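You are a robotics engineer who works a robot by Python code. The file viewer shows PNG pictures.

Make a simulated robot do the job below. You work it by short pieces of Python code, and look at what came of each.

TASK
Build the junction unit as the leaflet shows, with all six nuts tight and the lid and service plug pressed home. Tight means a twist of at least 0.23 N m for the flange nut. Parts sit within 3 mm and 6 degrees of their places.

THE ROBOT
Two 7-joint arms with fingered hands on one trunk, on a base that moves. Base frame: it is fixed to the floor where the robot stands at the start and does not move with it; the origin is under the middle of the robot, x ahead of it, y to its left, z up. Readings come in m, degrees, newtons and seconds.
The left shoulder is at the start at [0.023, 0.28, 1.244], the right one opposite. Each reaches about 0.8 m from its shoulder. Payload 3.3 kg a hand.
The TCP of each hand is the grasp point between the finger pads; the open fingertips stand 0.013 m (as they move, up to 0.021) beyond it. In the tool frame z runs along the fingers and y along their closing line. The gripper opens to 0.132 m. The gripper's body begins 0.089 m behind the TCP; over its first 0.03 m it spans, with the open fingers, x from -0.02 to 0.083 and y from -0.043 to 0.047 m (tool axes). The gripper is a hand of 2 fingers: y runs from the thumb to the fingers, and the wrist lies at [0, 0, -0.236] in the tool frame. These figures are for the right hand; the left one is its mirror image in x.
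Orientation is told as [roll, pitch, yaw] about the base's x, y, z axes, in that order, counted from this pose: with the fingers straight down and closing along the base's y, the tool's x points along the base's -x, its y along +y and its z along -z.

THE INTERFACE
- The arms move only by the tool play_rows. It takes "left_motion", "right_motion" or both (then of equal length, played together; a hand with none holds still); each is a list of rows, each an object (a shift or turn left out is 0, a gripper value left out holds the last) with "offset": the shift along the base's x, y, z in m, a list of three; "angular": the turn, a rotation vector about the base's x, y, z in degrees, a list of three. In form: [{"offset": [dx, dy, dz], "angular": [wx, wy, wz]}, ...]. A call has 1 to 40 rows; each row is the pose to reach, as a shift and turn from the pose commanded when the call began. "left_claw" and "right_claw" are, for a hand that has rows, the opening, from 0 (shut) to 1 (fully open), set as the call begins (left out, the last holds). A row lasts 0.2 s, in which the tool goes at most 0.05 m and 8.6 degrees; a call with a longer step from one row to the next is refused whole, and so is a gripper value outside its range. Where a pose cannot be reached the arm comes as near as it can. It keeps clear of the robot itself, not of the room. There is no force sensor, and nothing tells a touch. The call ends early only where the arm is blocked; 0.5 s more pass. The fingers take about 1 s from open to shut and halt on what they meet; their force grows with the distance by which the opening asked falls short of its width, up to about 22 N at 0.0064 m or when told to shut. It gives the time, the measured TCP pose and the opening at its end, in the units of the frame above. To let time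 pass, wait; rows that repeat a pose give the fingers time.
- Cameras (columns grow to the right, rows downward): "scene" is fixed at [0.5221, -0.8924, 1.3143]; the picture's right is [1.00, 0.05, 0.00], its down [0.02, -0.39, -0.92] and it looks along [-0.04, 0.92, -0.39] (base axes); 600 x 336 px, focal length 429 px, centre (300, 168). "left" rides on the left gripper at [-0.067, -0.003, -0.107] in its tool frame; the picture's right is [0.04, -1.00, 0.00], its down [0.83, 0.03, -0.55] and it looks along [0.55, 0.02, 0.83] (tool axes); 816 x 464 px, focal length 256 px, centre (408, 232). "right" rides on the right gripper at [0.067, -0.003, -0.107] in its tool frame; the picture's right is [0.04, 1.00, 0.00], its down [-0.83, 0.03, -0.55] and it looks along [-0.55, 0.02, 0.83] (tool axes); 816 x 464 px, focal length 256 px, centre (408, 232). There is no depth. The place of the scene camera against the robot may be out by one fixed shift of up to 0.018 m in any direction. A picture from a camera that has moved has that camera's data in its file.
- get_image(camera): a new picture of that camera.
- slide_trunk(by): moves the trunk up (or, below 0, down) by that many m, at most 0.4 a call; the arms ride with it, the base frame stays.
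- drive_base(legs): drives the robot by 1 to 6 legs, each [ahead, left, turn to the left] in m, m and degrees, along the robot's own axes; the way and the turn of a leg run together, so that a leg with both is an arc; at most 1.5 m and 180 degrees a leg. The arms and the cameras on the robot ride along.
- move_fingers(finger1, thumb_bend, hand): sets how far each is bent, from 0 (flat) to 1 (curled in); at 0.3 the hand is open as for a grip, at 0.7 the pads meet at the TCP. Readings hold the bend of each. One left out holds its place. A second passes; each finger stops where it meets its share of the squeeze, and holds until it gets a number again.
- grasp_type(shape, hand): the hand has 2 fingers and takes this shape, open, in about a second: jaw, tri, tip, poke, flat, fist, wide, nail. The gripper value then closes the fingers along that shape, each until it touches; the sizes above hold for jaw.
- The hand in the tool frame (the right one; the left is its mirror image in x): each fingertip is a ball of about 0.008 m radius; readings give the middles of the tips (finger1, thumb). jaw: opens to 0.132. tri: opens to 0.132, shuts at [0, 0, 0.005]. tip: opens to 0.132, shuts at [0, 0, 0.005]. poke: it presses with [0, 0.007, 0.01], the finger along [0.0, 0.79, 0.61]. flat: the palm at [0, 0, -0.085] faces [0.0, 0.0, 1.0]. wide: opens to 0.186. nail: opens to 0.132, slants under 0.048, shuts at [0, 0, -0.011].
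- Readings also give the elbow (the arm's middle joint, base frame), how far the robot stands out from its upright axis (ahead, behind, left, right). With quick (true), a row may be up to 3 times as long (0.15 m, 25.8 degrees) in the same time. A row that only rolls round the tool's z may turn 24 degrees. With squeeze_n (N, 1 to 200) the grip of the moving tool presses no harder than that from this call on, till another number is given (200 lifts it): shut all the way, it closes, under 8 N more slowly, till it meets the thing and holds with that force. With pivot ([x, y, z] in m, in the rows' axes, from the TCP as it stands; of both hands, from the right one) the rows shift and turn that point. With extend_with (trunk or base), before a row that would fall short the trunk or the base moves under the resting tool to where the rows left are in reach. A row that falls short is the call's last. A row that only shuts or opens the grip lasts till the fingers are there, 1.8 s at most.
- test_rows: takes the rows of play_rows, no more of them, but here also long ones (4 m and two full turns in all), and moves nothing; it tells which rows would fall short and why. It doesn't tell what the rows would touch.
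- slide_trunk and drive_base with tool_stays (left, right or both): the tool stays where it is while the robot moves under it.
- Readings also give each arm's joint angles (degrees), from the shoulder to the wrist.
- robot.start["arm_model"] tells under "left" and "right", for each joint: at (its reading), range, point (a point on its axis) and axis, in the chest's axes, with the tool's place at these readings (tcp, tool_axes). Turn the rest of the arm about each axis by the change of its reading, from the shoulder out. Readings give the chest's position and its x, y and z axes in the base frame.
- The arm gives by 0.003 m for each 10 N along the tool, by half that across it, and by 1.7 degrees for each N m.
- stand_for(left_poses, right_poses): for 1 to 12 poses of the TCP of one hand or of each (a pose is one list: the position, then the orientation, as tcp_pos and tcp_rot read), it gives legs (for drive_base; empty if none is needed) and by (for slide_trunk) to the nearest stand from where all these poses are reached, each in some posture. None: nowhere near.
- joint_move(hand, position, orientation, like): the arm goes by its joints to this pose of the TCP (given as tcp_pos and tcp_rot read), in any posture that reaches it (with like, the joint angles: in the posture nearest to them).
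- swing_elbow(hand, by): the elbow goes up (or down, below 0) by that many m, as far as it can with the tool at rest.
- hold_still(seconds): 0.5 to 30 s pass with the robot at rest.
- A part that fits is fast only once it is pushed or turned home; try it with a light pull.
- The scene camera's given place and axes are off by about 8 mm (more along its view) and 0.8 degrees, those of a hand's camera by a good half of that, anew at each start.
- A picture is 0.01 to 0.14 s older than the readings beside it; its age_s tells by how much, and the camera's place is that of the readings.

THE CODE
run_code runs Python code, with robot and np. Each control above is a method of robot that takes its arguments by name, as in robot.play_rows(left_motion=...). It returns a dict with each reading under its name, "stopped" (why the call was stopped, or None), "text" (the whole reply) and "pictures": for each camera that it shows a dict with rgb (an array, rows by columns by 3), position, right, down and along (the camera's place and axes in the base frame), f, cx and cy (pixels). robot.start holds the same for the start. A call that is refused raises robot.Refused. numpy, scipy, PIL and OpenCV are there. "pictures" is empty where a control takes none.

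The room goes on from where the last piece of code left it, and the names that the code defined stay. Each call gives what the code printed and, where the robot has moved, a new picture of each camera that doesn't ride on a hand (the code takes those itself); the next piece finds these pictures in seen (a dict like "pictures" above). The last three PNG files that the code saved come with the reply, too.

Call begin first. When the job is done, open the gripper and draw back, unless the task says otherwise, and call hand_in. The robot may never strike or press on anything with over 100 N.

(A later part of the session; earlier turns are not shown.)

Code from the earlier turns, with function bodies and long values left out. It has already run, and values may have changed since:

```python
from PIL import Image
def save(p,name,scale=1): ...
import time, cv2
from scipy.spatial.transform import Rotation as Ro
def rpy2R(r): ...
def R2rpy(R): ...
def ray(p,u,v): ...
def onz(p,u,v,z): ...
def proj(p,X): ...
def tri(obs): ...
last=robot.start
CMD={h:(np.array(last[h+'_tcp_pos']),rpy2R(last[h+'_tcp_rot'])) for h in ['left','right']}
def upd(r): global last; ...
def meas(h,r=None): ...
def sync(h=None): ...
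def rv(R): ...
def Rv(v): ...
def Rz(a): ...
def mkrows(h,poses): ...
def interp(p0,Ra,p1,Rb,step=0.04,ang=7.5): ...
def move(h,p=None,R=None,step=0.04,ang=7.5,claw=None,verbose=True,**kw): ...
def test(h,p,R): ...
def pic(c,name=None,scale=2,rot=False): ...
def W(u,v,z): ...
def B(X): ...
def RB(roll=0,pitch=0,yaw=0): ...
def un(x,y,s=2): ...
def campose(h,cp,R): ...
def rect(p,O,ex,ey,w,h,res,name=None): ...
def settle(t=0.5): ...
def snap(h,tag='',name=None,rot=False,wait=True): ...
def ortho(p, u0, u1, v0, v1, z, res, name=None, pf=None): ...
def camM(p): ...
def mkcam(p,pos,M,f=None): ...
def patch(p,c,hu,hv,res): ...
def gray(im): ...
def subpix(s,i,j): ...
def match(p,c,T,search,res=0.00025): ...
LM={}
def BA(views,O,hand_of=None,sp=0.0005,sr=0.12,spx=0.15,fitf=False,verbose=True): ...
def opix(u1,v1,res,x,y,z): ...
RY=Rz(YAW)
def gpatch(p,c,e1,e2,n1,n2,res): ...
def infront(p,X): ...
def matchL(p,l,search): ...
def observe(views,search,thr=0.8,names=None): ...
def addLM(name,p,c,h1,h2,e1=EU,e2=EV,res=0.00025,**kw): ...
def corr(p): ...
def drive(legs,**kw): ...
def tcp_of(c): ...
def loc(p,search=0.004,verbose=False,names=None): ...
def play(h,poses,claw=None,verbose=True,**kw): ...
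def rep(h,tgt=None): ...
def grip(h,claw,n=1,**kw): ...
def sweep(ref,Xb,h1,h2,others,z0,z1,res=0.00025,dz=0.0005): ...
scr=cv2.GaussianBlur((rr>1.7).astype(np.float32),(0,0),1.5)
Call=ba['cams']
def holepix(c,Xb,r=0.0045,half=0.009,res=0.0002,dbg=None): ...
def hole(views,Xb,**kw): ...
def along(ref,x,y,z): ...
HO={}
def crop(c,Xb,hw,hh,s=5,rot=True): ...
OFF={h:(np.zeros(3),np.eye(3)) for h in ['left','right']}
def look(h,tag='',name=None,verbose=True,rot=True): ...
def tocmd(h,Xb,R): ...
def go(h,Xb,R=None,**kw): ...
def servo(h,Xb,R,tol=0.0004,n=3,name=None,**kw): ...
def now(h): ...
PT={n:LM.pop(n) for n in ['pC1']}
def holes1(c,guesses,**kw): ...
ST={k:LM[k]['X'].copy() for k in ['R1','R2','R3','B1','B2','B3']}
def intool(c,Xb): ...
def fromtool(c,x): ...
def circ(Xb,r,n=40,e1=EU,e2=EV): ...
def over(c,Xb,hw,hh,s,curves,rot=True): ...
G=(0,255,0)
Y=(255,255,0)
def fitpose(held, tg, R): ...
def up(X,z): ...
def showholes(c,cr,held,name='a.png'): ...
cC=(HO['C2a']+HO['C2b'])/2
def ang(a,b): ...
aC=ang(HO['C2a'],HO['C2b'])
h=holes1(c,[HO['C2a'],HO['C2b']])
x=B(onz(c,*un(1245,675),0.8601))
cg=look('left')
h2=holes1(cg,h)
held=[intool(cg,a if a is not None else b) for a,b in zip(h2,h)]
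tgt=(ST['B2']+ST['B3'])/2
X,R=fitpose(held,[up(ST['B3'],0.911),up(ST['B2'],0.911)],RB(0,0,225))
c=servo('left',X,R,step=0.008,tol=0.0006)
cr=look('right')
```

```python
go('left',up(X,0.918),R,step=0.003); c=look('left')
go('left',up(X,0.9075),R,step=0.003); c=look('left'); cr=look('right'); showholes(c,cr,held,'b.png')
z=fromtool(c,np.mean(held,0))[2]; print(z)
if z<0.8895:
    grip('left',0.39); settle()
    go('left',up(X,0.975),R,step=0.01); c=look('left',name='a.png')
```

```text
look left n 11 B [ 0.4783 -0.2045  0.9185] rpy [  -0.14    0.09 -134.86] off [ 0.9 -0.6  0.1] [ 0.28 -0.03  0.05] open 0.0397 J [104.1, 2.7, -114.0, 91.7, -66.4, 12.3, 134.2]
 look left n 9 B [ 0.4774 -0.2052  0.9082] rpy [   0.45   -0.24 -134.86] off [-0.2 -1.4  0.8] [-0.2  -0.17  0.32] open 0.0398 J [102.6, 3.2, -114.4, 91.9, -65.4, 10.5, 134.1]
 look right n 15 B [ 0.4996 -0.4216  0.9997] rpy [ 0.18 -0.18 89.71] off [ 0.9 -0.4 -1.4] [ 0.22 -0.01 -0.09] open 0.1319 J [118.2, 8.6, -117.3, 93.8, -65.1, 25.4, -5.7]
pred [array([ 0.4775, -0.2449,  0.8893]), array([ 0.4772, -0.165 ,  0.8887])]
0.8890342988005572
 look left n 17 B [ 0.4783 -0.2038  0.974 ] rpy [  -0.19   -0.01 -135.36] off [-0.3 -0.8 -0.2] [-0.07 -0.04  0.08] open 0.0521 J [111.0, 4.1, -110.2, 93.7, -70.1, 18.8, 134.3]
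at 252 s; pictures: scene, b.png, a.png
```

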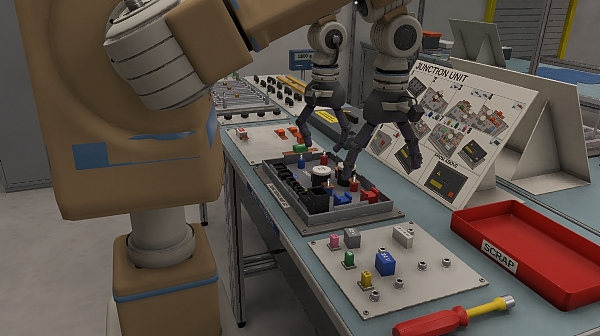

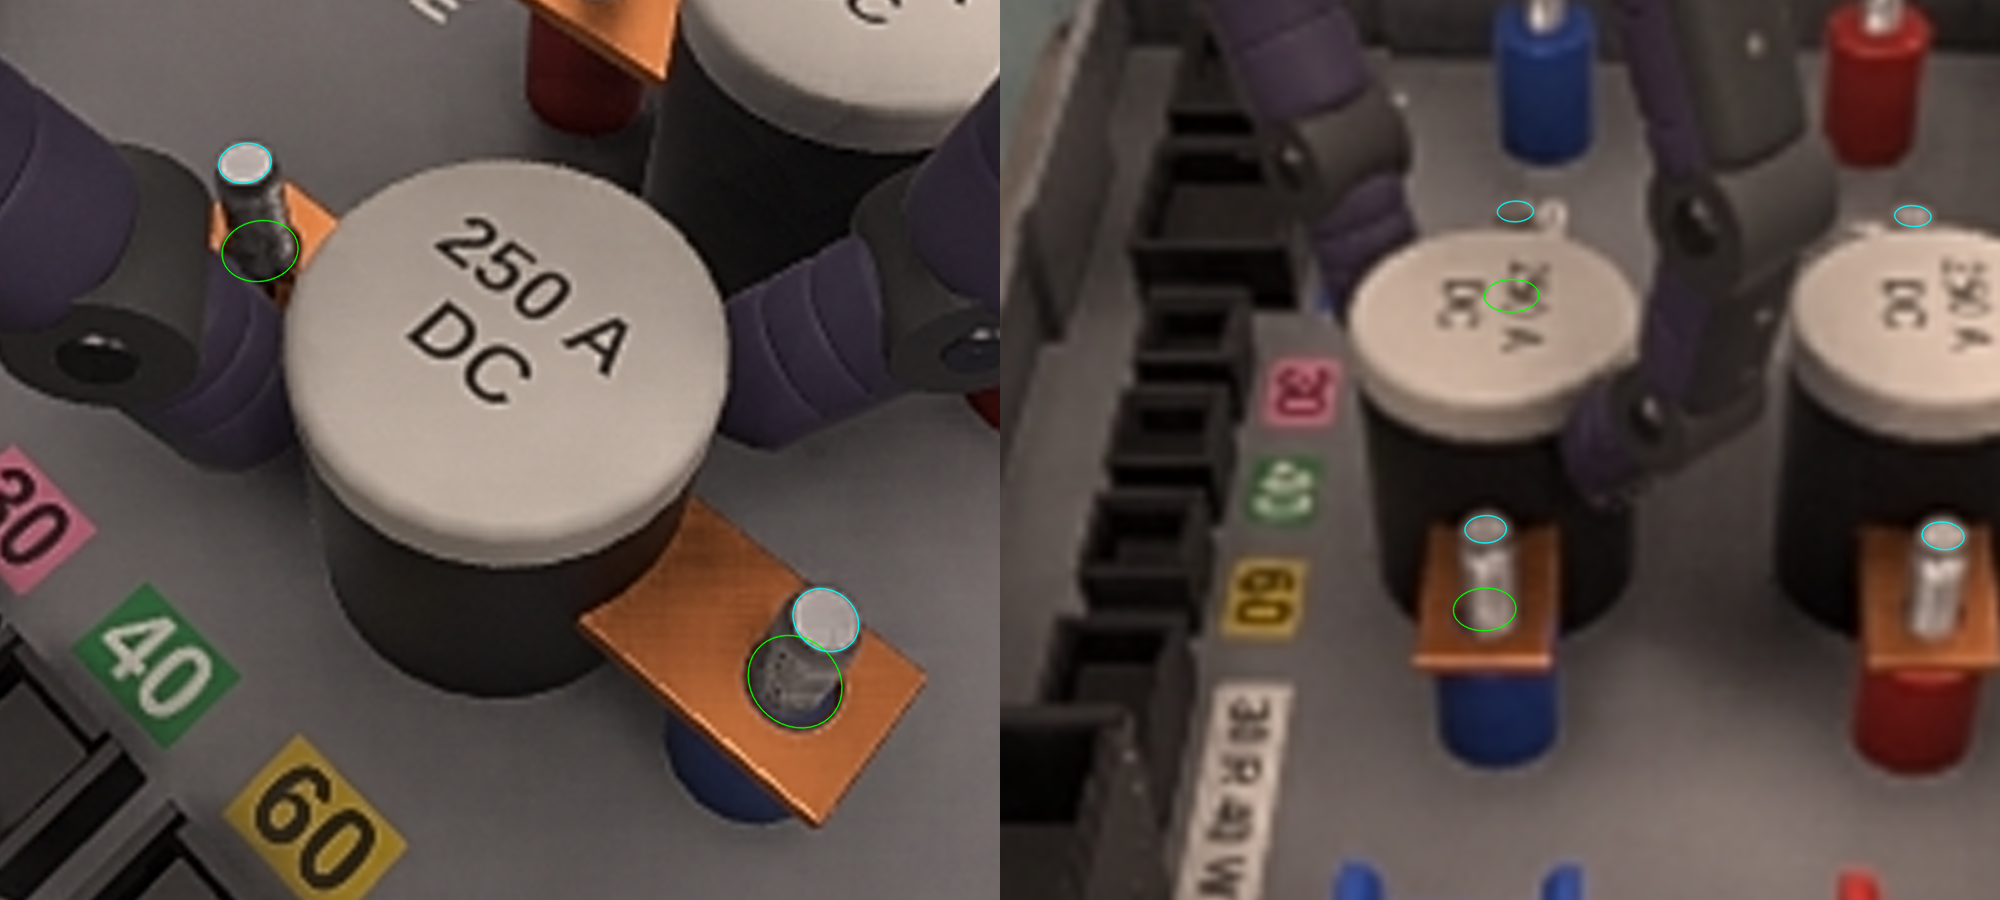

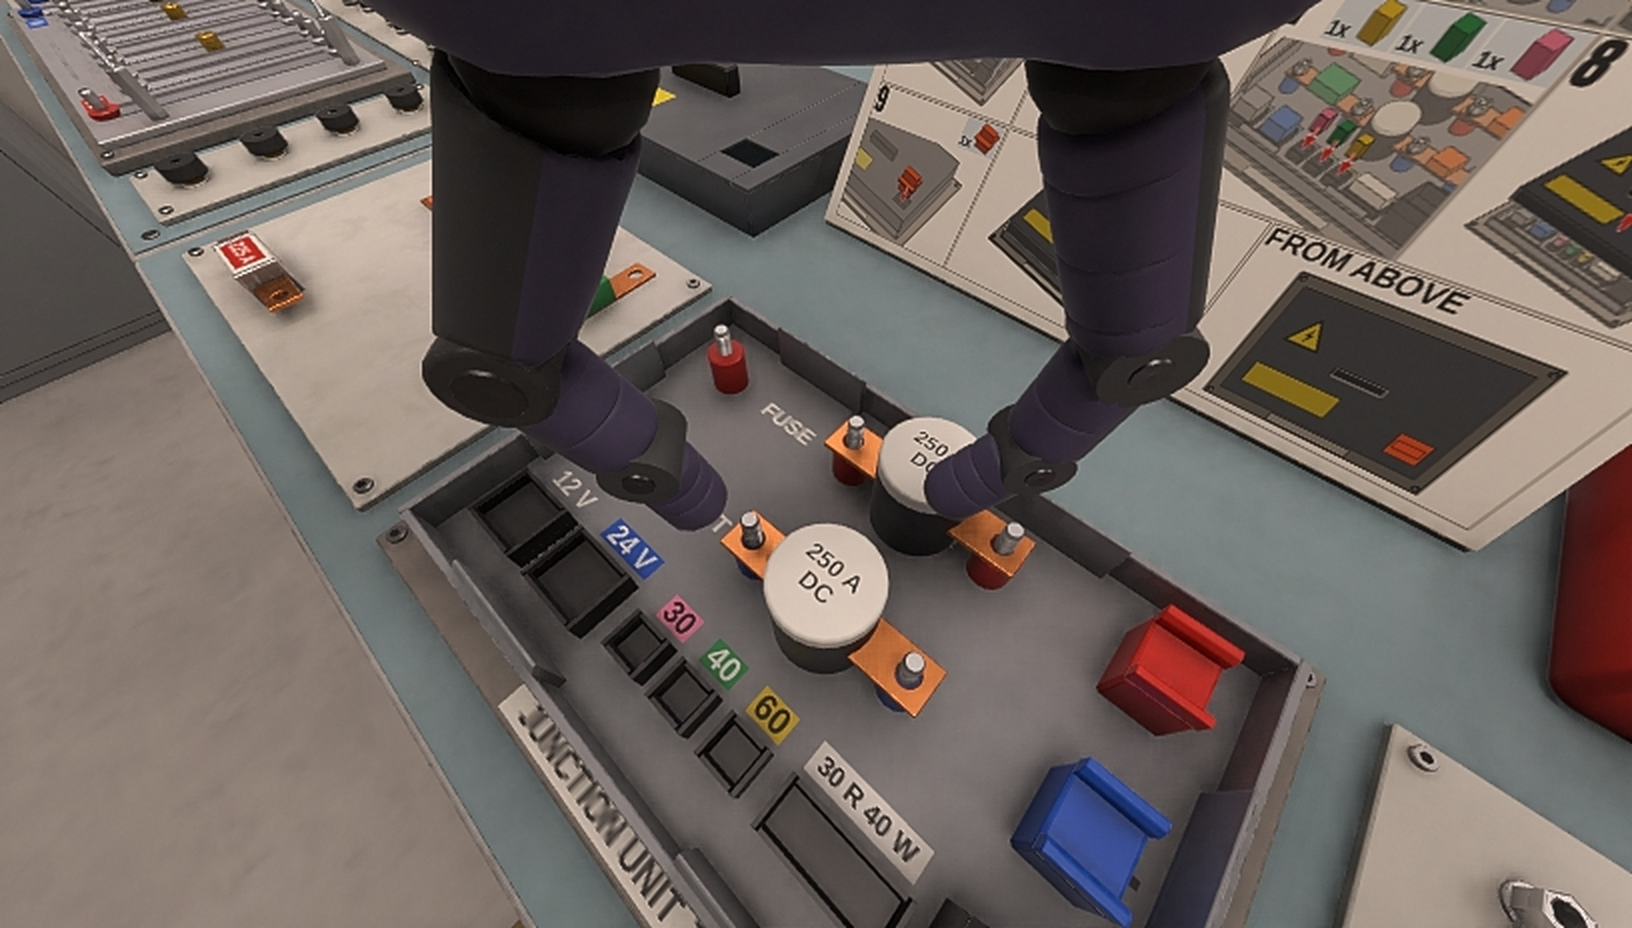

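```python
LM.pop('CON2',None)
cS=(HO['Sa']+HO['Sb'])/2; d=HO['Sa']-HO['Sb']; aS=np.degrees(np.arctan2(d[1],d[0])); print(cS,aS)
go('left',up(cS,0.975),RB(0,0,aS),step=0.03,claw=0.30)
c=look('left')
c=servo('left',up(cS,0.905),RB(0,0,aS),step=0.01,n=1,name='a.png')
h=holes1(c,[HO['Sa'],HO['Sb']]); print(h)
```

```text
[0.5269 0.055  0.8585] 2.422935291334464
left t 254.4 B [ 0.4991 -0.1007  0.9743] rpy [ -0.3   0.2 -80.2] err [ -28.1 -156.4   -0.9] [ -0.2   0.4 -82.5] open 0.0397 J [103.2, 23.0, -100.2, 96.9, -83.5, 10.6, 173.5]
 look left n 10 B [ 0.4997 -0.0998  0.9737] rpy [ -0.26   0.16 -80.2 ] off [ -27.5 -155.5   -1.5] [ -0.2    0.33 -82.54] open 0.0397 J [103.1, 23.0, -100.2, 96.8, -83.5, 10.6, 173.5]
left t 255.6 B [ 0.5006 -0.0976  0.9718] rpy [ -0.5   0.2 -79.7] err [ -53.9 -308.1   65.3] [  -0.6    0.8 -164.7] open 0.0397 J [103.0, 23.3, -100.3, 96.4, -83.5, 10.6, 173.3]
 look left n 10 B [ 0.5012 -0.0977  0.9728] rpy [ -0.34   0.13 -79.69] off [ -53.2 -308.2   66.3] [  -0.42    0.68 -164.66] open 0.0397 J [103.0, 23.2, -100.3, 96.4, -83.4, 10.6, 173.4]
[array([0.5719, 0.0569, 0.8585]), array([0.482 , 0.0529, 0.8586])]
at 256 s; pictures: scene, a.png
```

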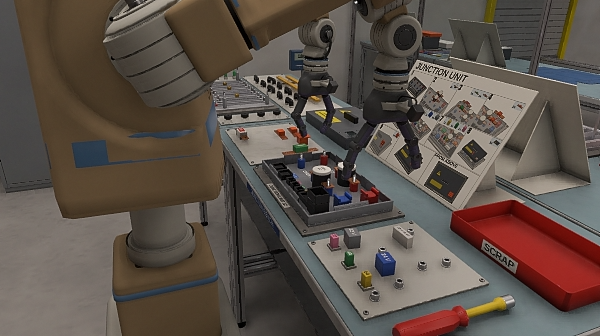

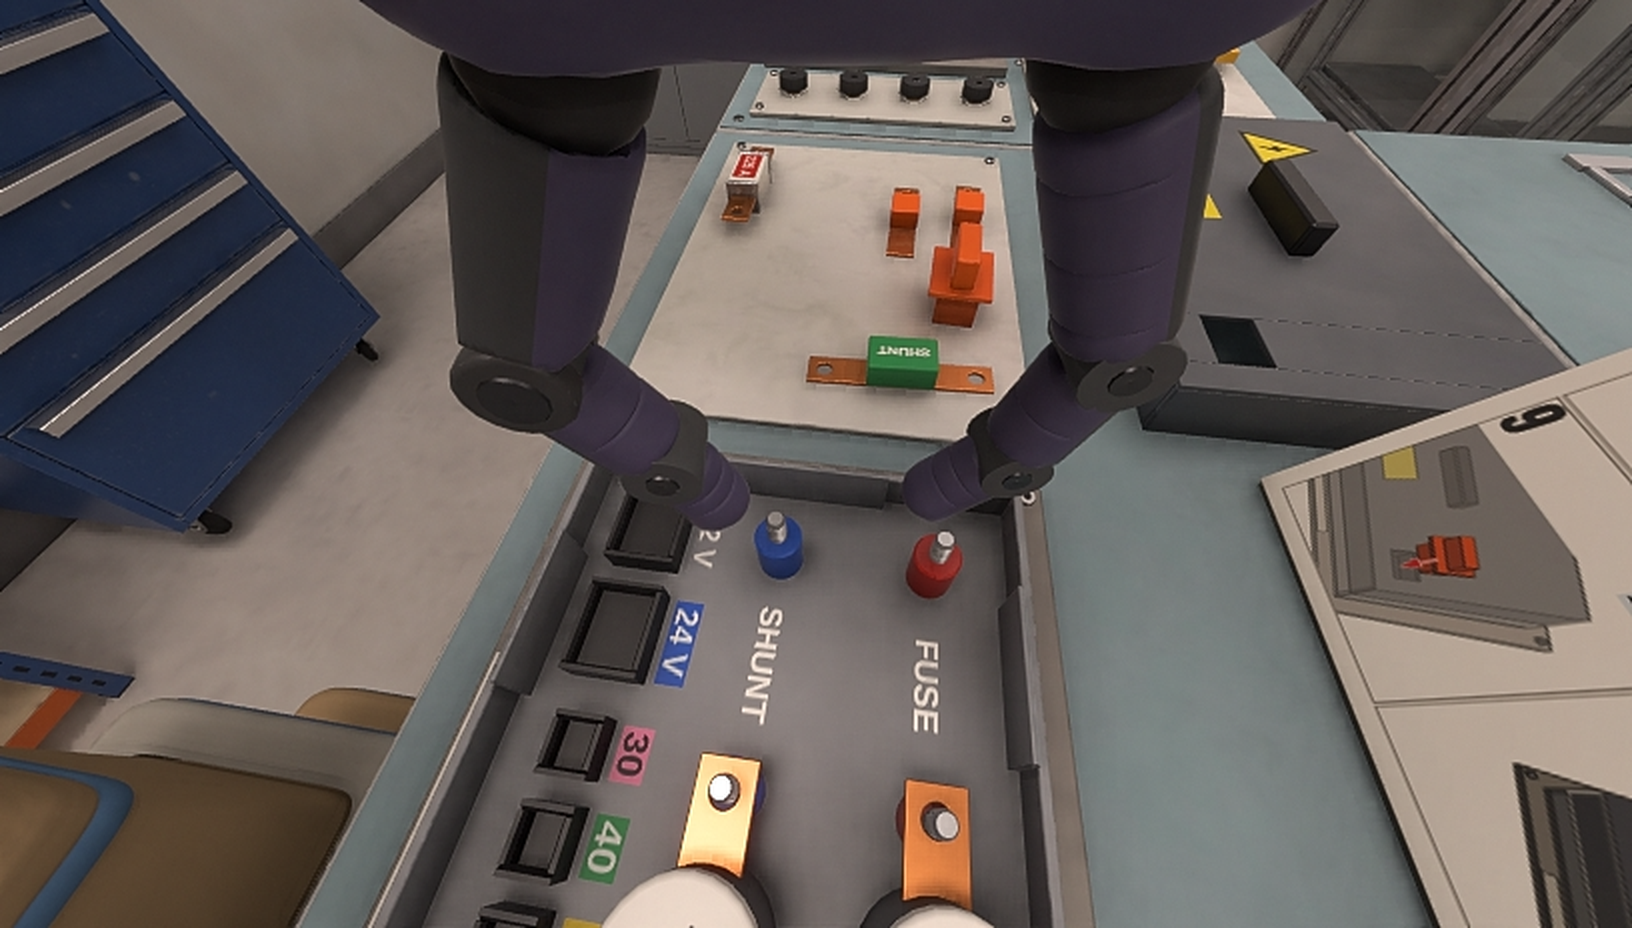

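```python
print(last['text'][:200])
class Short(Exception): pass
def play(h,poses,claw=None,verbose=True,tolp=0.008,tola=2.5,**kw):
    r=None
    for i in range(0,len(poses),40):
        ch=poses[i:i+40]
        a={h+'_motion':mkrows(h,ch)}
        if claw is not None: a[h+'_claw']=float(claw)
        r=upd(robot.play_rows(**a,**kw))
        p,R=meas(h)
        bad=np.linalg.norm(p-ch[-1][0])>tolp or np.linalg.norm(rv(R@ch[-1][1].T))>tola
        odd=[k for k in r if k not in robot.start]
        if odd: print('EXTRA',{k:r[k] for k in odd})
        if r['stopped'] or bad:
            print('STOPPED',r['stopped'],'|',r['text'][:150].replace('\n','; '),'...',r['text'][-250:].replace('\n','; ')); rep(h,ch[-1]); settle(); sync(h); OFF[h]=(np.zeros(3),np.eye(3)); raise Short()
        CMD[h]=(np.array(ch[-1][0],float),ch[-1][1])
    if verbose: rep(h,poses[-1])
    return r
def interp(p0,Ra,p1,Rb,step=0.04,ang=7.5,h=None):
    D=Ra.T@Rb; q=Ro.from_matrix(D).as_quat()
    tw=(np.degrees(2*np.arctan2(q[2],q[3]))+180)%360-180     # about tool z
    if h is not None:
        j=last[h+'_joint angles'][6]; sg=-1 if h=='left' else 1
        if abs(j+sg*tw)>172 and abs(j+sg*(tw-360*np.sign(tw)))<abs(j+sg*tw): tw-=360*np.sign(tw)
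    w=rv(Rb@Rz(-tw)@Ra.T)
    n=int(max(1,np.ceil(np.linalg.norm(p1-p0)/step-1e-9),np.ceil((abs(tw)+np.linalg.norm(w))/ang-1e-9)))
    return [(p0+(p1-p0)*i/n,Rv(w*i/n)@Ra@Rz(tw*i/n)) for i in range(1,n+1)]
def move(h,p=None,R=None,step=0.04,ang=7.5,claw=None,verbose=True,**kw):
    p0,Ra=CMD[h]
    p=p0 if p is None else np.array(p,float); R=Ra if R is None else R
    return play(h,interp(p0,Ra,p,R,step,ang,h),claw,verbose,**kw)
settle(); sync('left'); c=look('left')
go('left',up(cS,0.975),RB(0,0,aS),step=0.03,claw=0.30)
c=look('left')
c=servo('left',up(cS,0.905),RB(0,0,aS),step=0.01,n=1,name='a.png')
h=holes1(c,[HO['Sa'],HO['Sb']]); print(h)
```

```text
t: 256.1
left_tcp_pos: [0.4946, 0.1234, 0.9731]
left_tcp_rot: [-0.3, 0.1, -54.8]
left_opening: 0.0397
left_shape: jaw
left_bend: [0.58, 0.58]
left_fingertips: [[0.0004, 0.0267, 0.0049], [0.0003, -0.02
 look left n 10 B [ 0.5012 -0.0977  0.9729] rpy [ -0.34   0.14 -79.7 ] off [ 0.8 -0.5 -0.3] [0.03 0.04 0.1 ] open 0.0397 J [103.0, 23.2, -100.3, 96.4, -83.4, 10.6, 173.4]
EXTRA {"left joints allow a turn about the tool's z of": [50.0, -300.0]}
 look left n 14 B [0.5263 0.0561 0.9751] rpy [0.03 0.14 2.7 ] off [ 0.2  0.6 -0.3] [0.05 0.18 0.38] open 0.0397 J [119.2, 37.9, -129.8, 93.0, -67.4, 20.7, -125.5]
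EXTRA {"left joints allow a turn about the tool's z of": [50.0, -300.0]}
 look left n 6 B [0.5273 0.0551 0.9049] rpy [-0.18 -0.15  2.24] off [ 0.6  0.7 -0.4] [-0.12  0.02  0.19] open 0.0397 J [106.4, 39.0, -125.8, 89.9, -63.8, 11.8, -127.5]
[array([0.5718, 0.0569, 0.8585]), array([0.4819, 0.053 , 0.8586])]
at 268 s; pictures: scene, a.png
```

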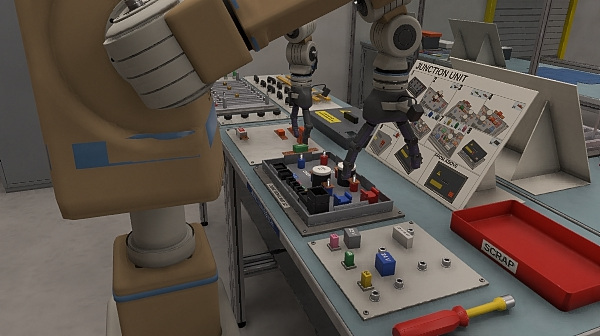

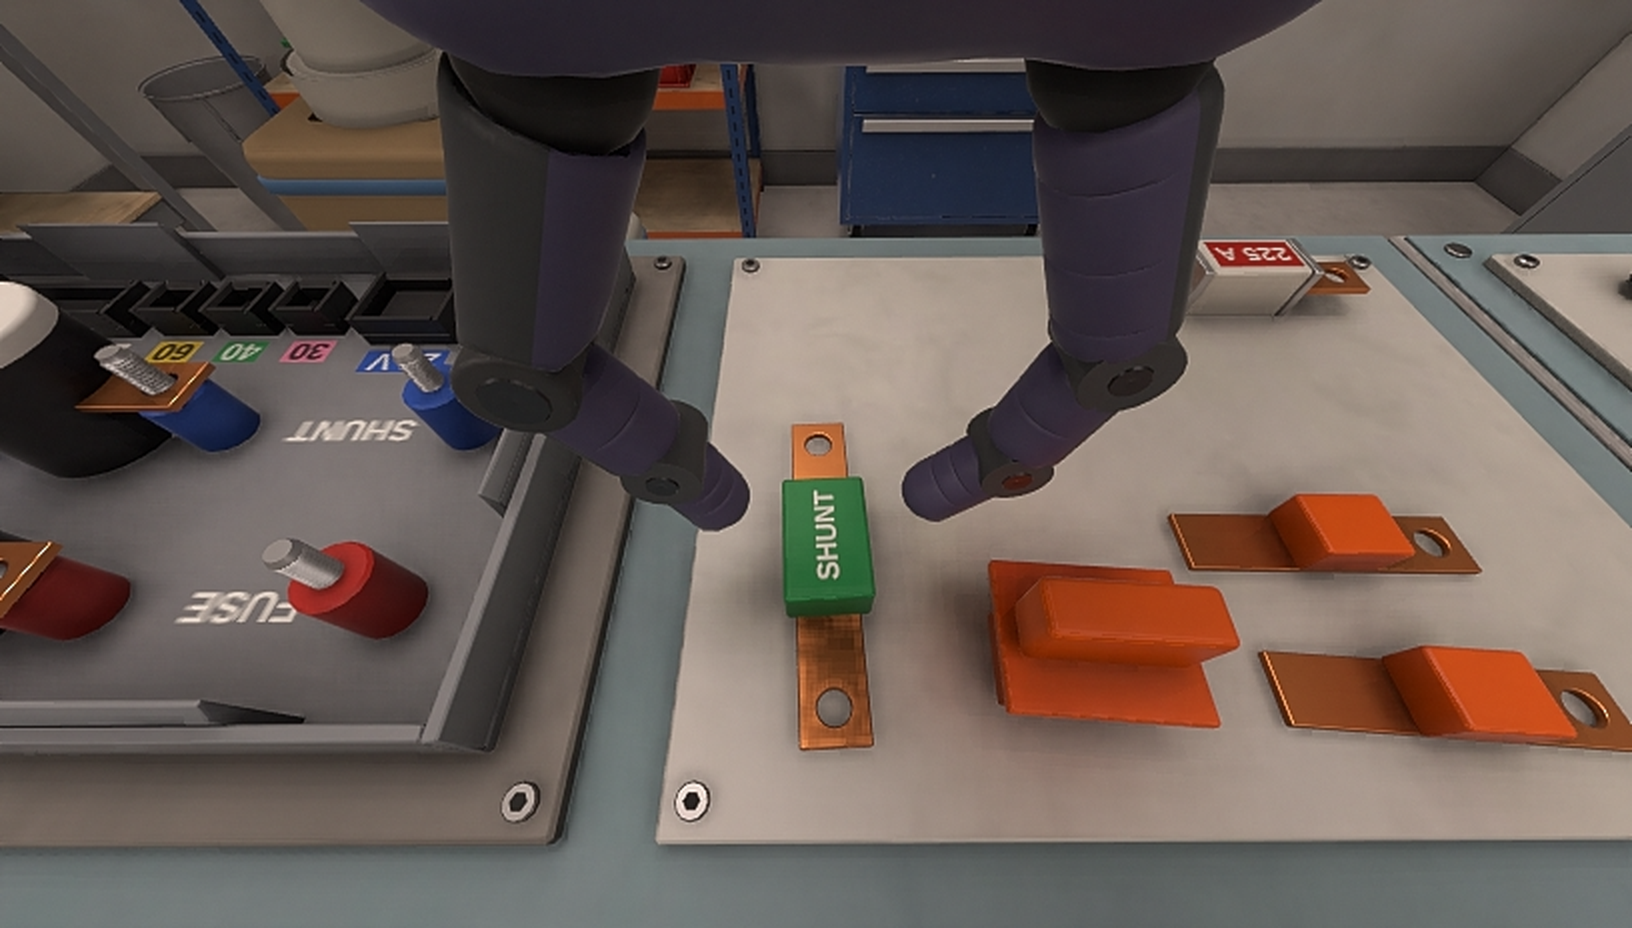

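```python
_play=play
import builtins
def play(h,poses,claw=None,verbose=True,tolp=0.008,tola=2.5,**kw):
    r=None
    for i in range(0,len(poses),40):
        ch=poses[i:i+40]
        a={h+'_motion':mkrows(h,ch)}
        if claw is not None: a[h+'_claw']=float(claw)
        r=upd(robot.play_rows(**a,**kw))
        p,R=meas(h)
        bad=np.linalg.norm(p-ch[-1][0])>tolp or np.linalg.norm(rv(R@ch[-1][1].T))>tola
        odd=[k for k in r if k not in robot.start and 'allow a turn' not in k]
        if odd: print('EXTRA',{k:r[k] for k in odd})
        if r['stopped'] or bad:
            print('STOPPED',r['stopped'],'|',r['text'][:150].replace('\n','; '),'...',r['text'][-250:].replace('\n','; ')); rep(h,ch[-1]); settle(); sync(h); OFF[h]=(np.zeros(3),np.eye(3)); raise Short()
        CMD[h]=(np.array(ch[-1][0],float),ch[-1][1])
    if verbose: rep(h,poses[-1])
    return r
PT['pS']=LM.pop('pS')
go('left',up(cS,0.8745),RB(0,0,aS),step=0.006)
c=look('left')
r=grip('left',0,squeeze_n=16); print(last['left_opening'],last['left_fingertips'])
cg=look('left'); h2=holes1(cg,h); print(h2)
held=[intool(cg,a if a is not None else b) for a,b in zip(h2,h)]; print(held)
go('left',up(cS,0.96),step=0.008)
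tgt=(ST['B1']+ST['B2'])/2
go('left',up(tgt,0.96),RB(0,0,90),step=0.02)
go('right',[0.48,-0.34,0.99],RB(0,0,90),step=0.025)
c=look('left')
X,R=fitpose(held,[up(ST['B1'],0.911),up(ST['B2'],0.911)],RB(0,0,90)); print(X,R2rpy(RY.T@R))
c=servo('left',X,R,step=0.008,tol=0.0006); cr=look('right'); showholes(c,cr,held)
```

```text
look left n 2 B [0.527  0.0553 0.8744] rpy [-0.21 -0.24  2.28] off [ 0.7  1.  -0.5] [-0.33 -0.23  0.05] open 0.0397 J [102.0, 38.2, -126.4, 87.6, -60.5, 9.6, -128.2]
0.0228 [[-0.0005, 0.0184, 0.0051], [-0.0002, -0.0179, 0.0035]]
 look left n 1 B [0.5264 0.0543 0.8739] rpy [-0.21 -0.2   2.26] off [ 0.1  0.1 -1. ] [-0.32 -0.19  0.03] open 0.0228 J [101.9, 38.2, -126.3, 87.8, -60.5, 9.5, -128.1]
[array([0.5711, 0.056 , 0.8585]), array([0.4811, 0.0523, 0.8586])]
[array([-0.0447,  0.    ,  0.0156]), array([ 0.0454, -0.0002,  0.0152])]
 look left n 11 B [ 0.4787 -0.1206  0.9624] rpy [ 0.32 -0.39 90.41] off [ 0.4 -1.6  1.4] [0.07 0.14 0.45] open 0.0228 J [110.3, 18.6, -112.4, 103.6, -70.6, 14.2, -5.5]
[ 0.4783 -0.1186  0.9264] [ 0.      0.     89.8575]
 look left n 12 B [ 0.4786 -0.1172  0.9253] rpy [-0.07 -0.16 89.93] off [ 0.6 -0.2  0.3] [0.23 0.07 0.52] open 0.0228 J [105.4, 18.8, -114.6, 103.0, -67.9, 8.8, -6.9]
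 look left n 13 B [ 0.478  -0.1185  0.927 ] rpy [ 0.11  0.18 89.61] off [ 0.3 -0.   1. ] [0.05 0.18 0.27] open 0.0228 J [105.6, 19.0, -114.4, 103.1, -67.8, 9.1, -7.2]
 look left n 13 B [ 0.478  -0.1184  0.9263] rpy [ 0.11  0.17 89.61] off [-0.1  0.3  1. ] [-0.11  0.29  0.02] open 0.0228 J [105.5, 19.0, -114.4, 103.1, -67.8, 9.0, -7.2]
 look right n 17 B [ 0.4807 -0.3386  0.9905] rpy [-0.09  0.33 90.24] off [ 1.6  1.  -0.8] [-0.11 -0.1   0.15] open 0.1319 J [115.4, -5.3, -113.5, 85.8, -66.2, 25.9, 0.8]
pred [array([ 0.4782, -0.0737,  0.9106]), array([ 0.4778, -0.1638,  0.9113])]
at 285 s; pictures: scene, a.png
```

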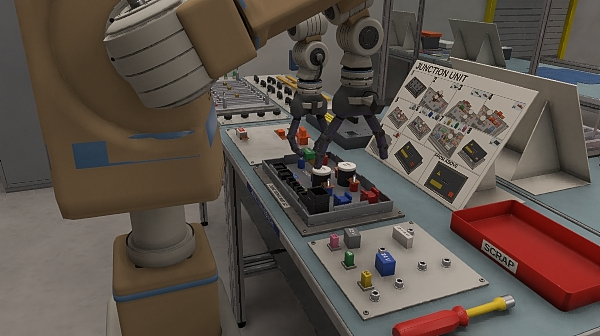

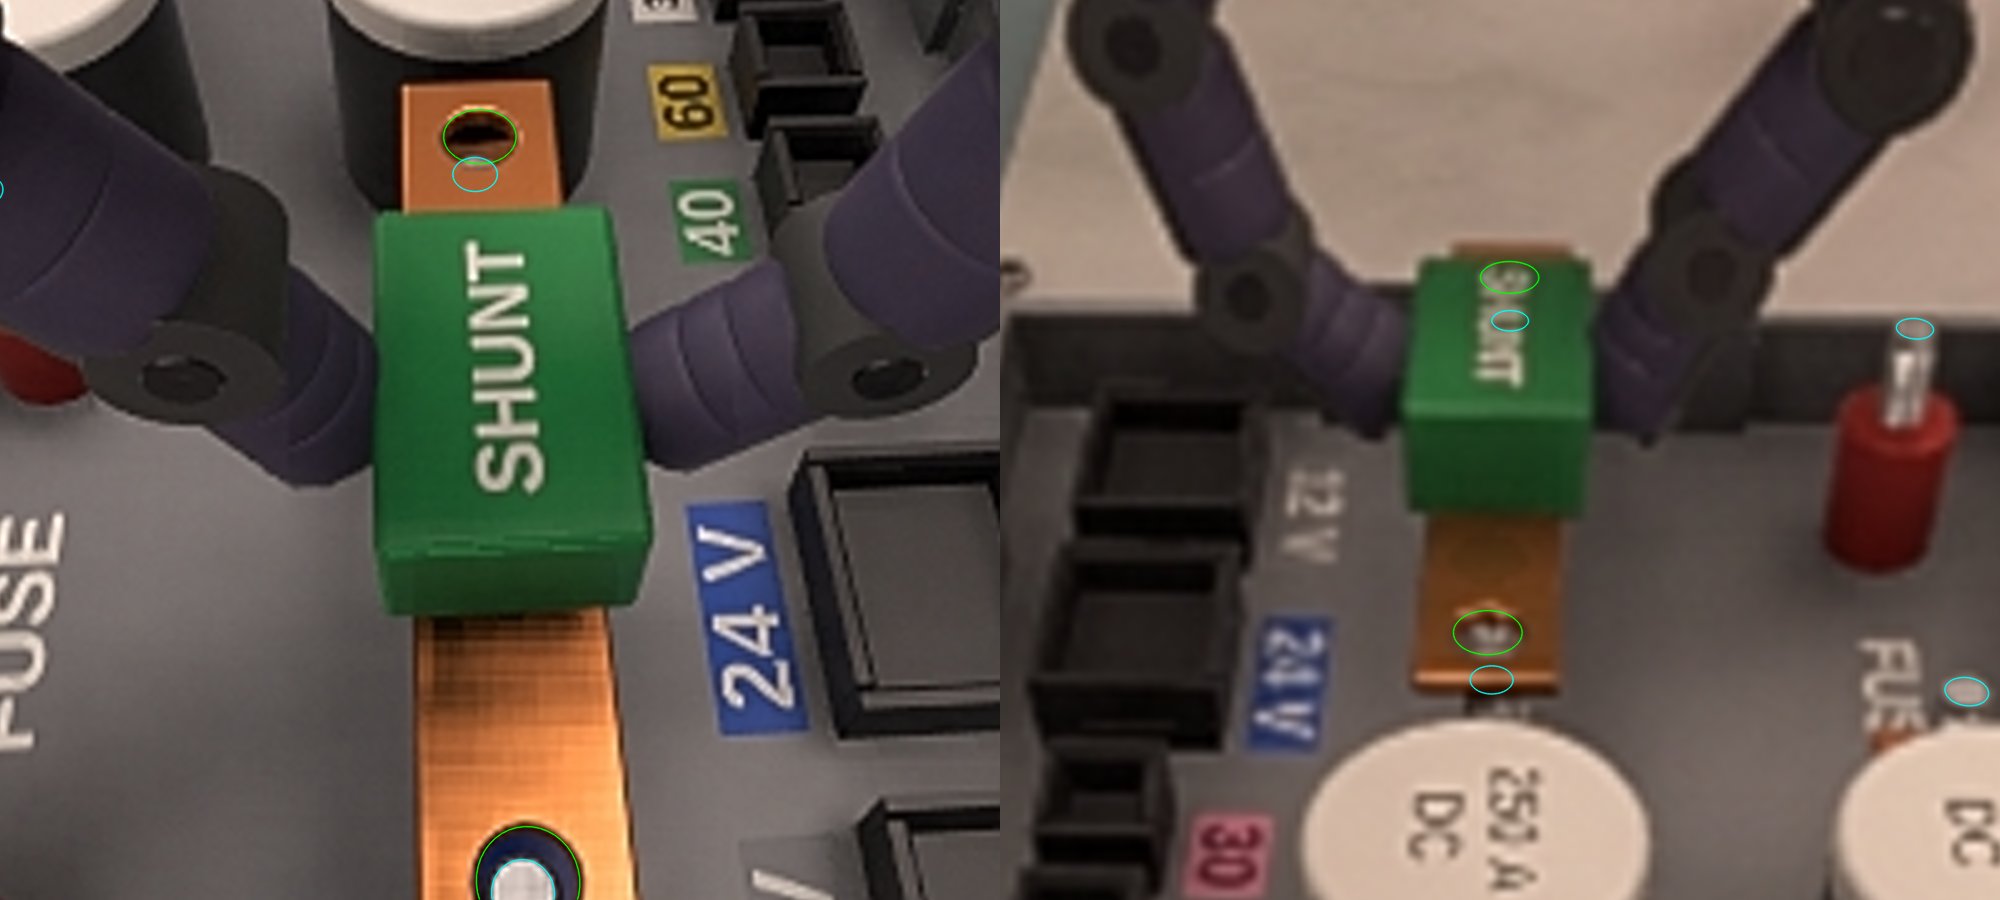

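```python
go('left',up(X,0.916),R,step=0.003); c=look('left')
go('left',up(X,0.9072),R,step=0.003); c=look('left'); cr=look('right'); showholes(c,cr,held,'b.png')
cv_=[(circ(up(ST['R1'],z),0.0095),col) for z,col in [(0.890,G),(0.865,Y)]]
Image.fromarray(np.hstack([over(cr,[0.51,-0.1,0.89],70,50,8,cv_)])).save('a.png')
```

```text
look left n 12 B [ 0.4787 -0.1191  0.9159] rpy [-0.49 -0.06 90.11] off [ 0.3 -0.2  0.9] [-0.05 -0.2   0.27] open 0.0228 J [104.1, 18.5, -114.9, 102.8, -67.2, 7.1, -6.6]
 look left n 10 B [ 0.4787 -0.1188  0.9069] rpy [ 0.04 -0.19 90.09] off [ 0.7 -0.4  0.6] [ 0.14 -0.16  0.5 ] open 0.0228 J [102.8, 18.1, -115.5, 101.4, -66.7, 6.7, -7.4]
 look right n 18 B [ 0.4807 -0.3387  0.9905] rpy [-0.09  0.34 90.24] off [ 1.6  1.  -0.8] [-0.12 -0.1   0.15] open 0.1319 J [115.4, -5.3, -113.5, 85.8, -66.2, 25.9, 0.8]
pred [array([ 0.4786, -0.0741,  0.8915]), array([ 0.479 , -0.1641,  0.8916])]
at 288 s; pictures: scene, b.png, a.png
```

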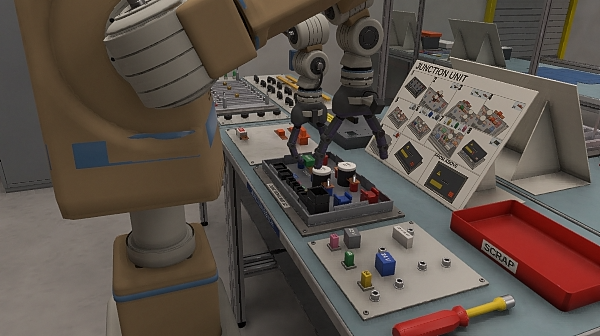

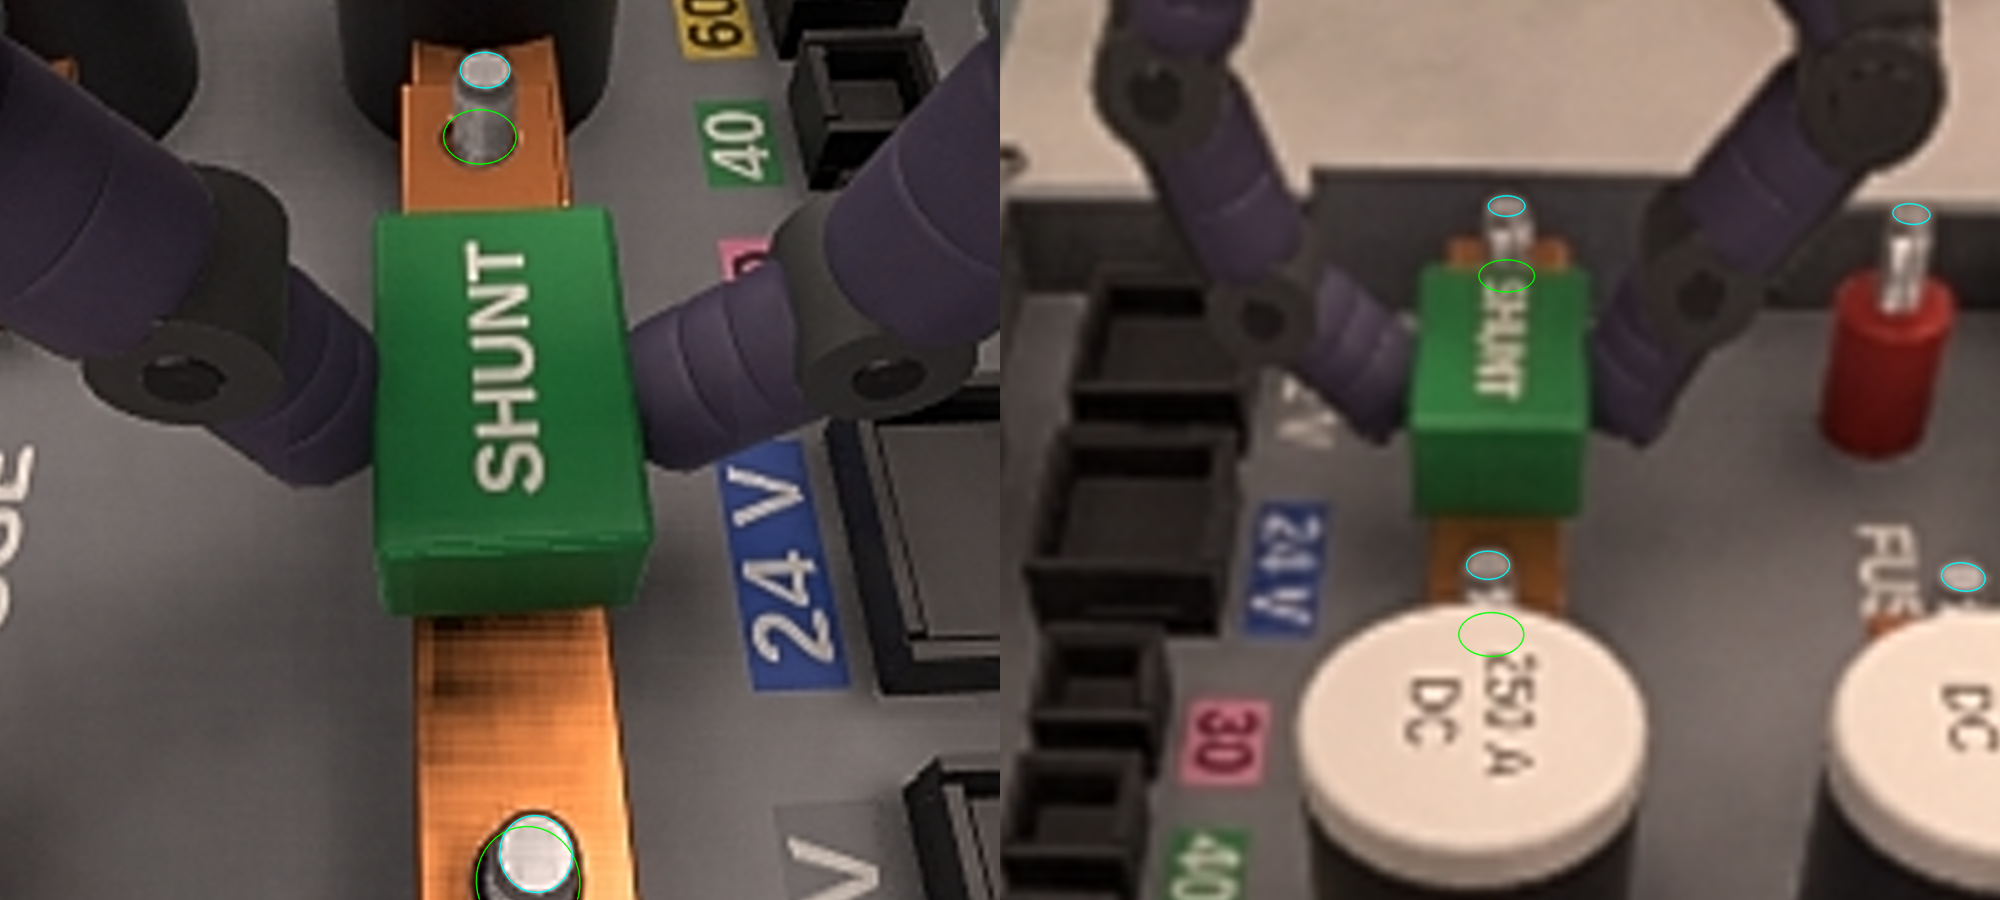

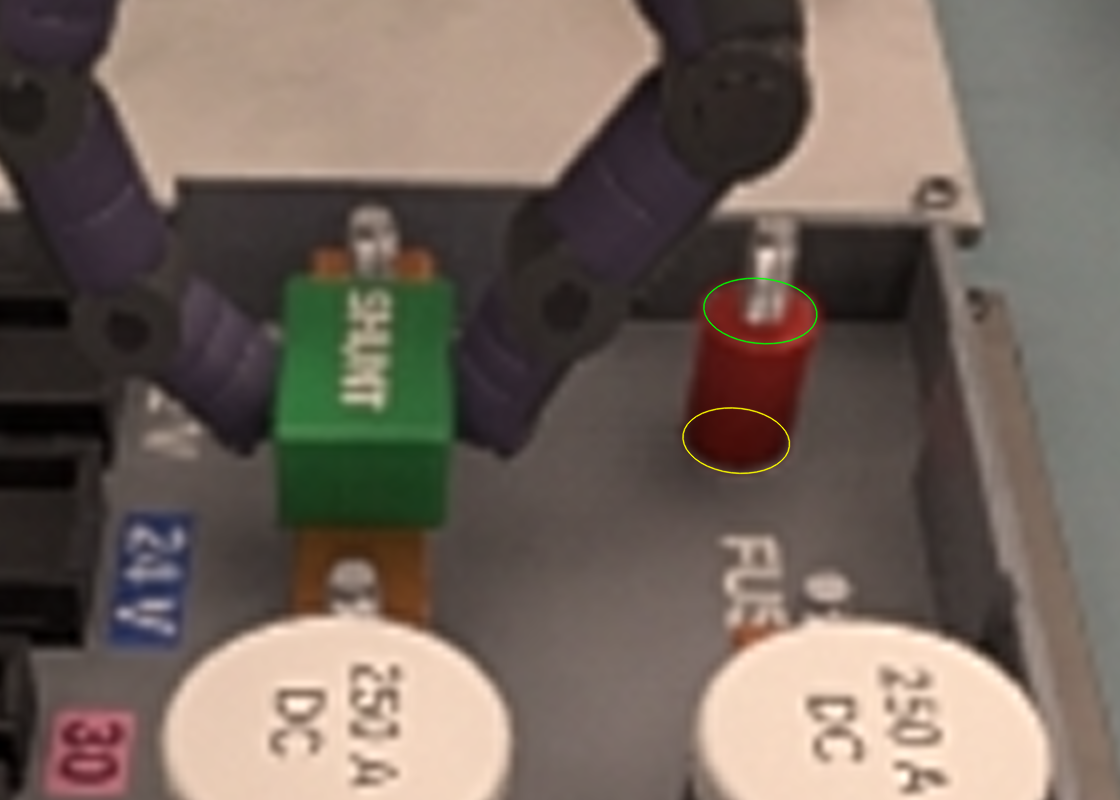

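```python
grip('left',0.27); settle()
go('left',up(X,0.97),R,step=0.01); c=look('left',name='b.png')
LM.pop('SHUNT',None)
cF=(HO['Fa']+HO['Fb'])/2; aF=ang(HO['Fa'],HO['Fb']); print(cF,aF)
go('left',up(cF,0.97),RB(0,0,90+aF),step=0.03,claw=0.31)
c=look('left')
c=servo('left',up(cF,0.905),RB(0,0,90+aF),step=0.01,n=1,name='a.png')
h=holes1(c,[HO['Fa'],HO['Fb']]); print(h)
```

```text
look left n 13 B [ 0.4781 -0.1178  0.9694] rpy [ 0.06 -0.15 89.6 ] off [ 0.5  0.5 -0.1] [ 0.28 -0.1   0.25] open 0.0367 J [111.7, 19.5, -112.2, 104.8, -70.8, 15.0, -6.2]
[0.3976 0.2412 0.8694] 0.021566107203622065
 look left n 4 B [0.3986 0.2422 0.9701] rpy [ 0.1   0.09 90.03] off [1.5 1.5 0.1] [0.19 0.   0.26] open 0.0418 J [139.7, 77.1, -140.9, 101.0, -85.4, 9.0, -70.0]
 look left n 3 B [0.3953 0.2394 0.9053] rpy [ 0.15  0.15 90.03] off [-0.7 -0.2  0.4] [0.04 0.15 0.27] open 0.0418 J [125.9, 78.1, -139.4, 100.9, -74.0, 3.9, -69.4]
[array([0.3975, 0.2863, 0.8691]), array([0.3975, 0.1964, 0.8696])]
at 299 s; pictures: scene, b.png, a.png
```

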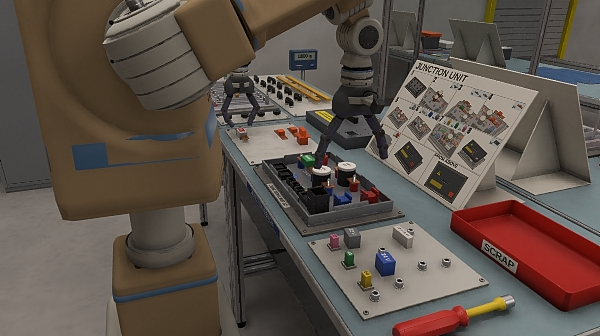

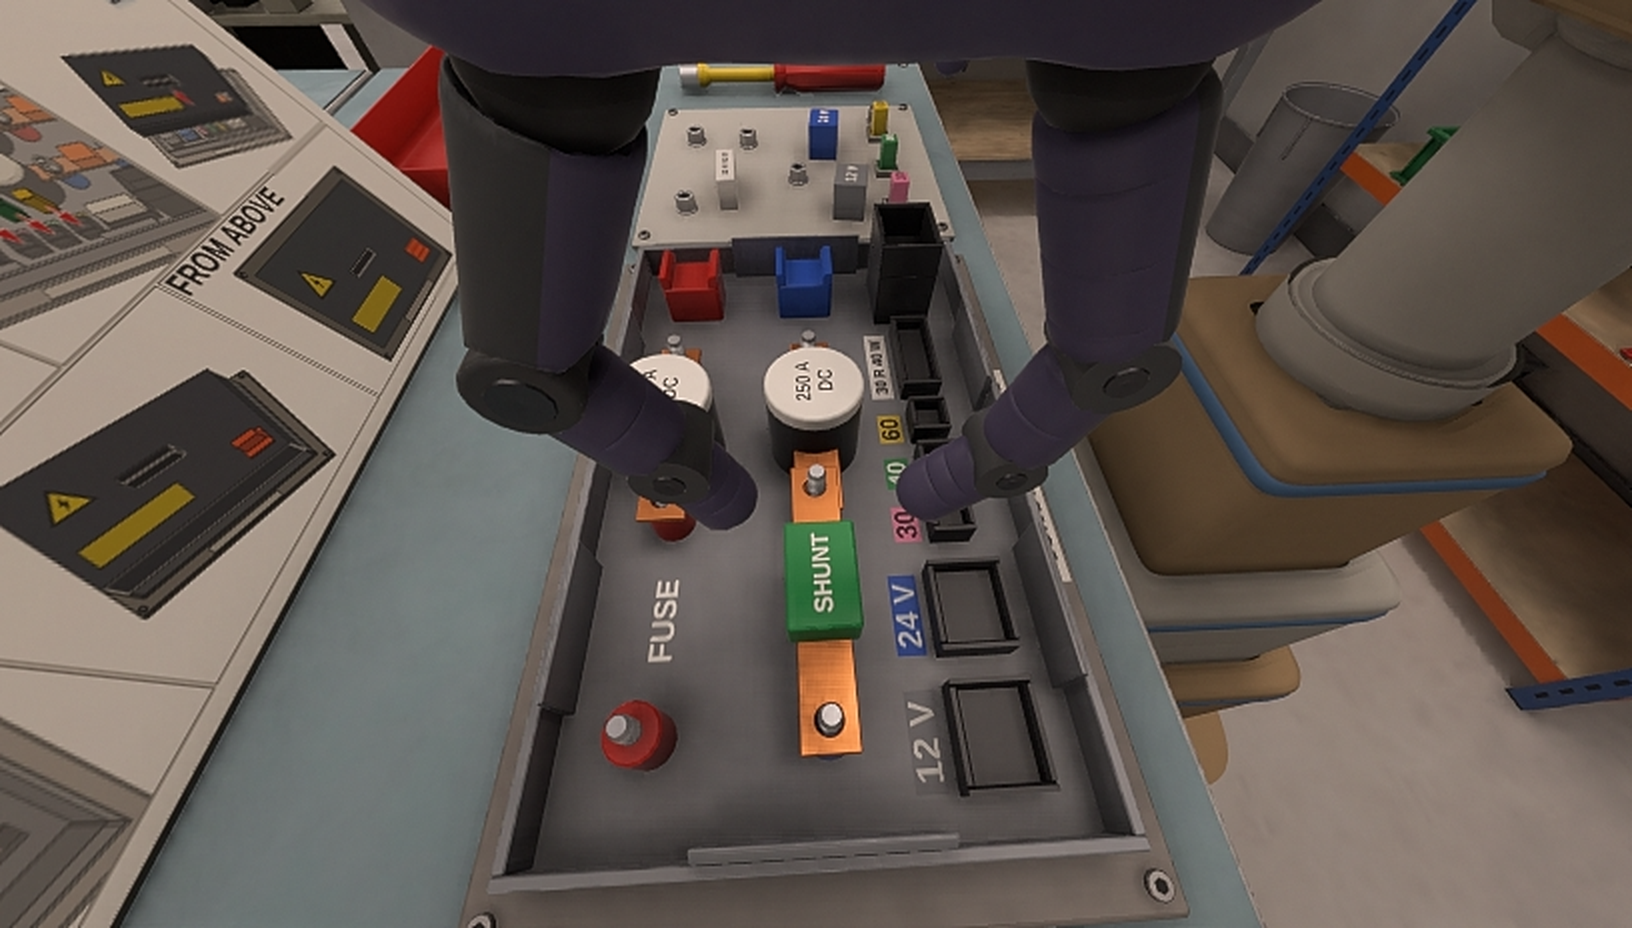

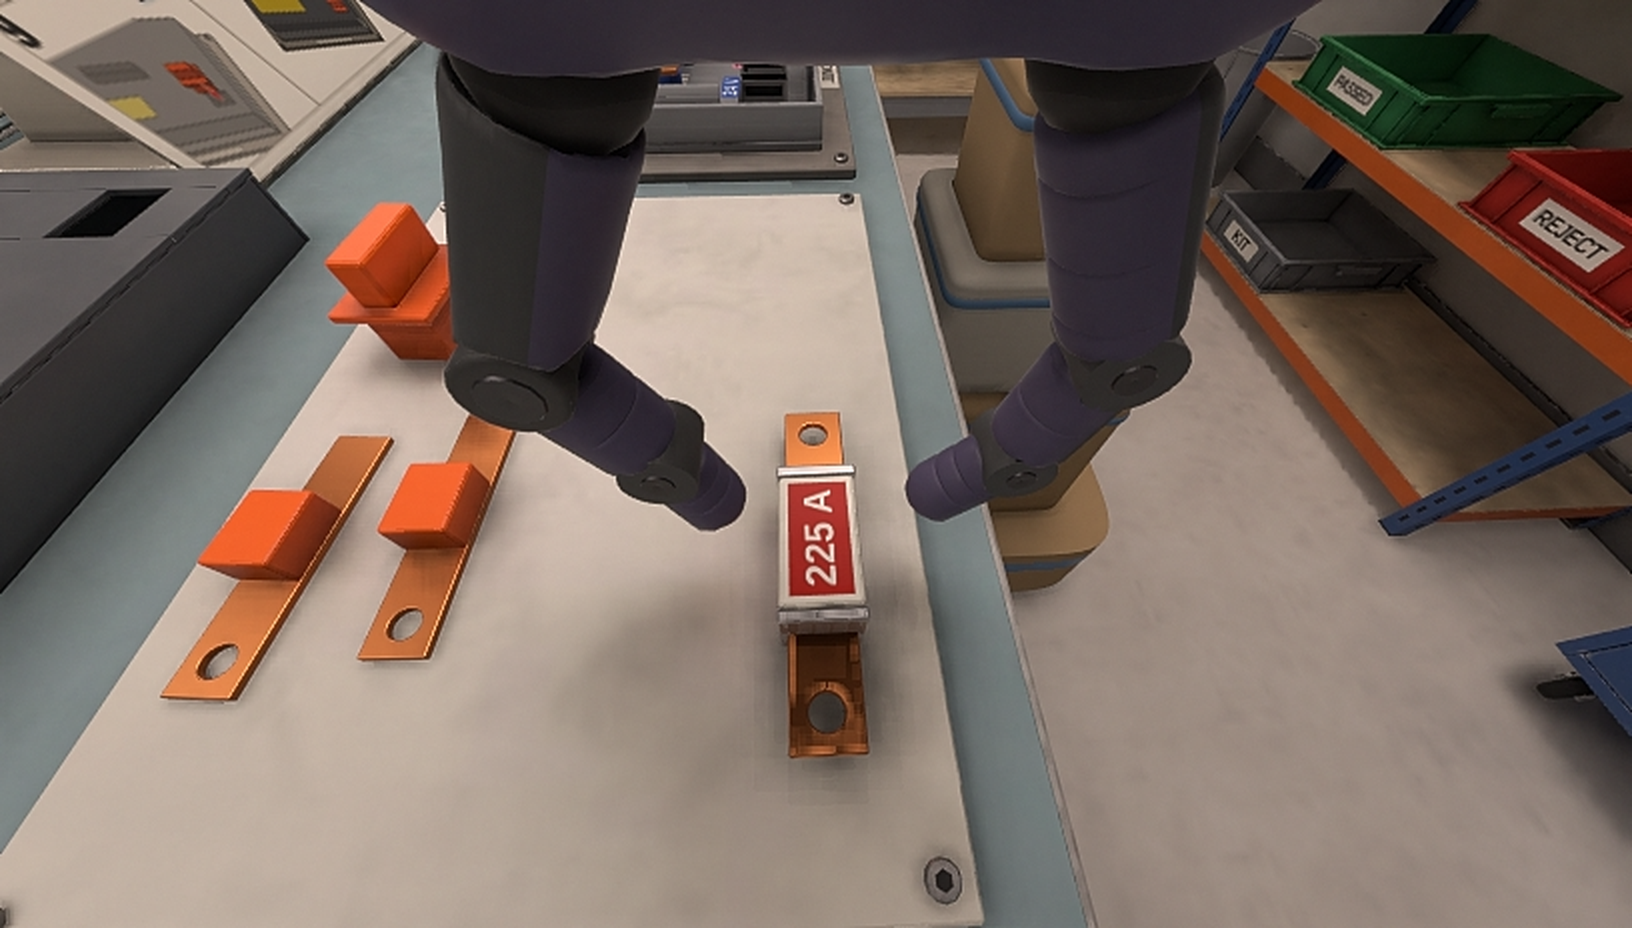

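```python
def pickview(c,Xb,hw,hh,s,name,rot=True,grid=True):
    # zoomed crop with raw pixel grid labels
    w=proj(c,W(*Xb)); x0=int(w[0]-hw); y0=int(w[1]-hh)
    M=np.array([[1/s,0,x0-0.5+0.5/s],[0,1/s,y0-0.5+0.5/s]])
    im=cv2.warpAffine(c['rgb'],M,(int(2*hw*s),int(2*hh*s)),flags=cv2.INTER_CUBIC|cv2.WARP_INVERSE_MAP)
    im=np.clip(255*(im/255.)**0.7,0,255).astype(np.uint8)
    if rot: im=im[::-1,::-1].copy()
    if name: Image.fromarray(im).save(name)
    H_,W_=im.shape[:2]
    f=(lambda x,y:(c,x0+(W_-x)/s,y0+(H_-y)/s)) if rot else (lambda x,y:(c,x0+x/s,y0+y/s))
    return im,f
ia,fa=pickview(Call[22],[0.56,-0.12,0.88],150,70,6,'a.png')
ib,fb=pickview(Call[29],[0.56,-0.12,0.88],150,120,5,'b.png')
```

```text
at 299 s; pictures: a.png, b.png
```

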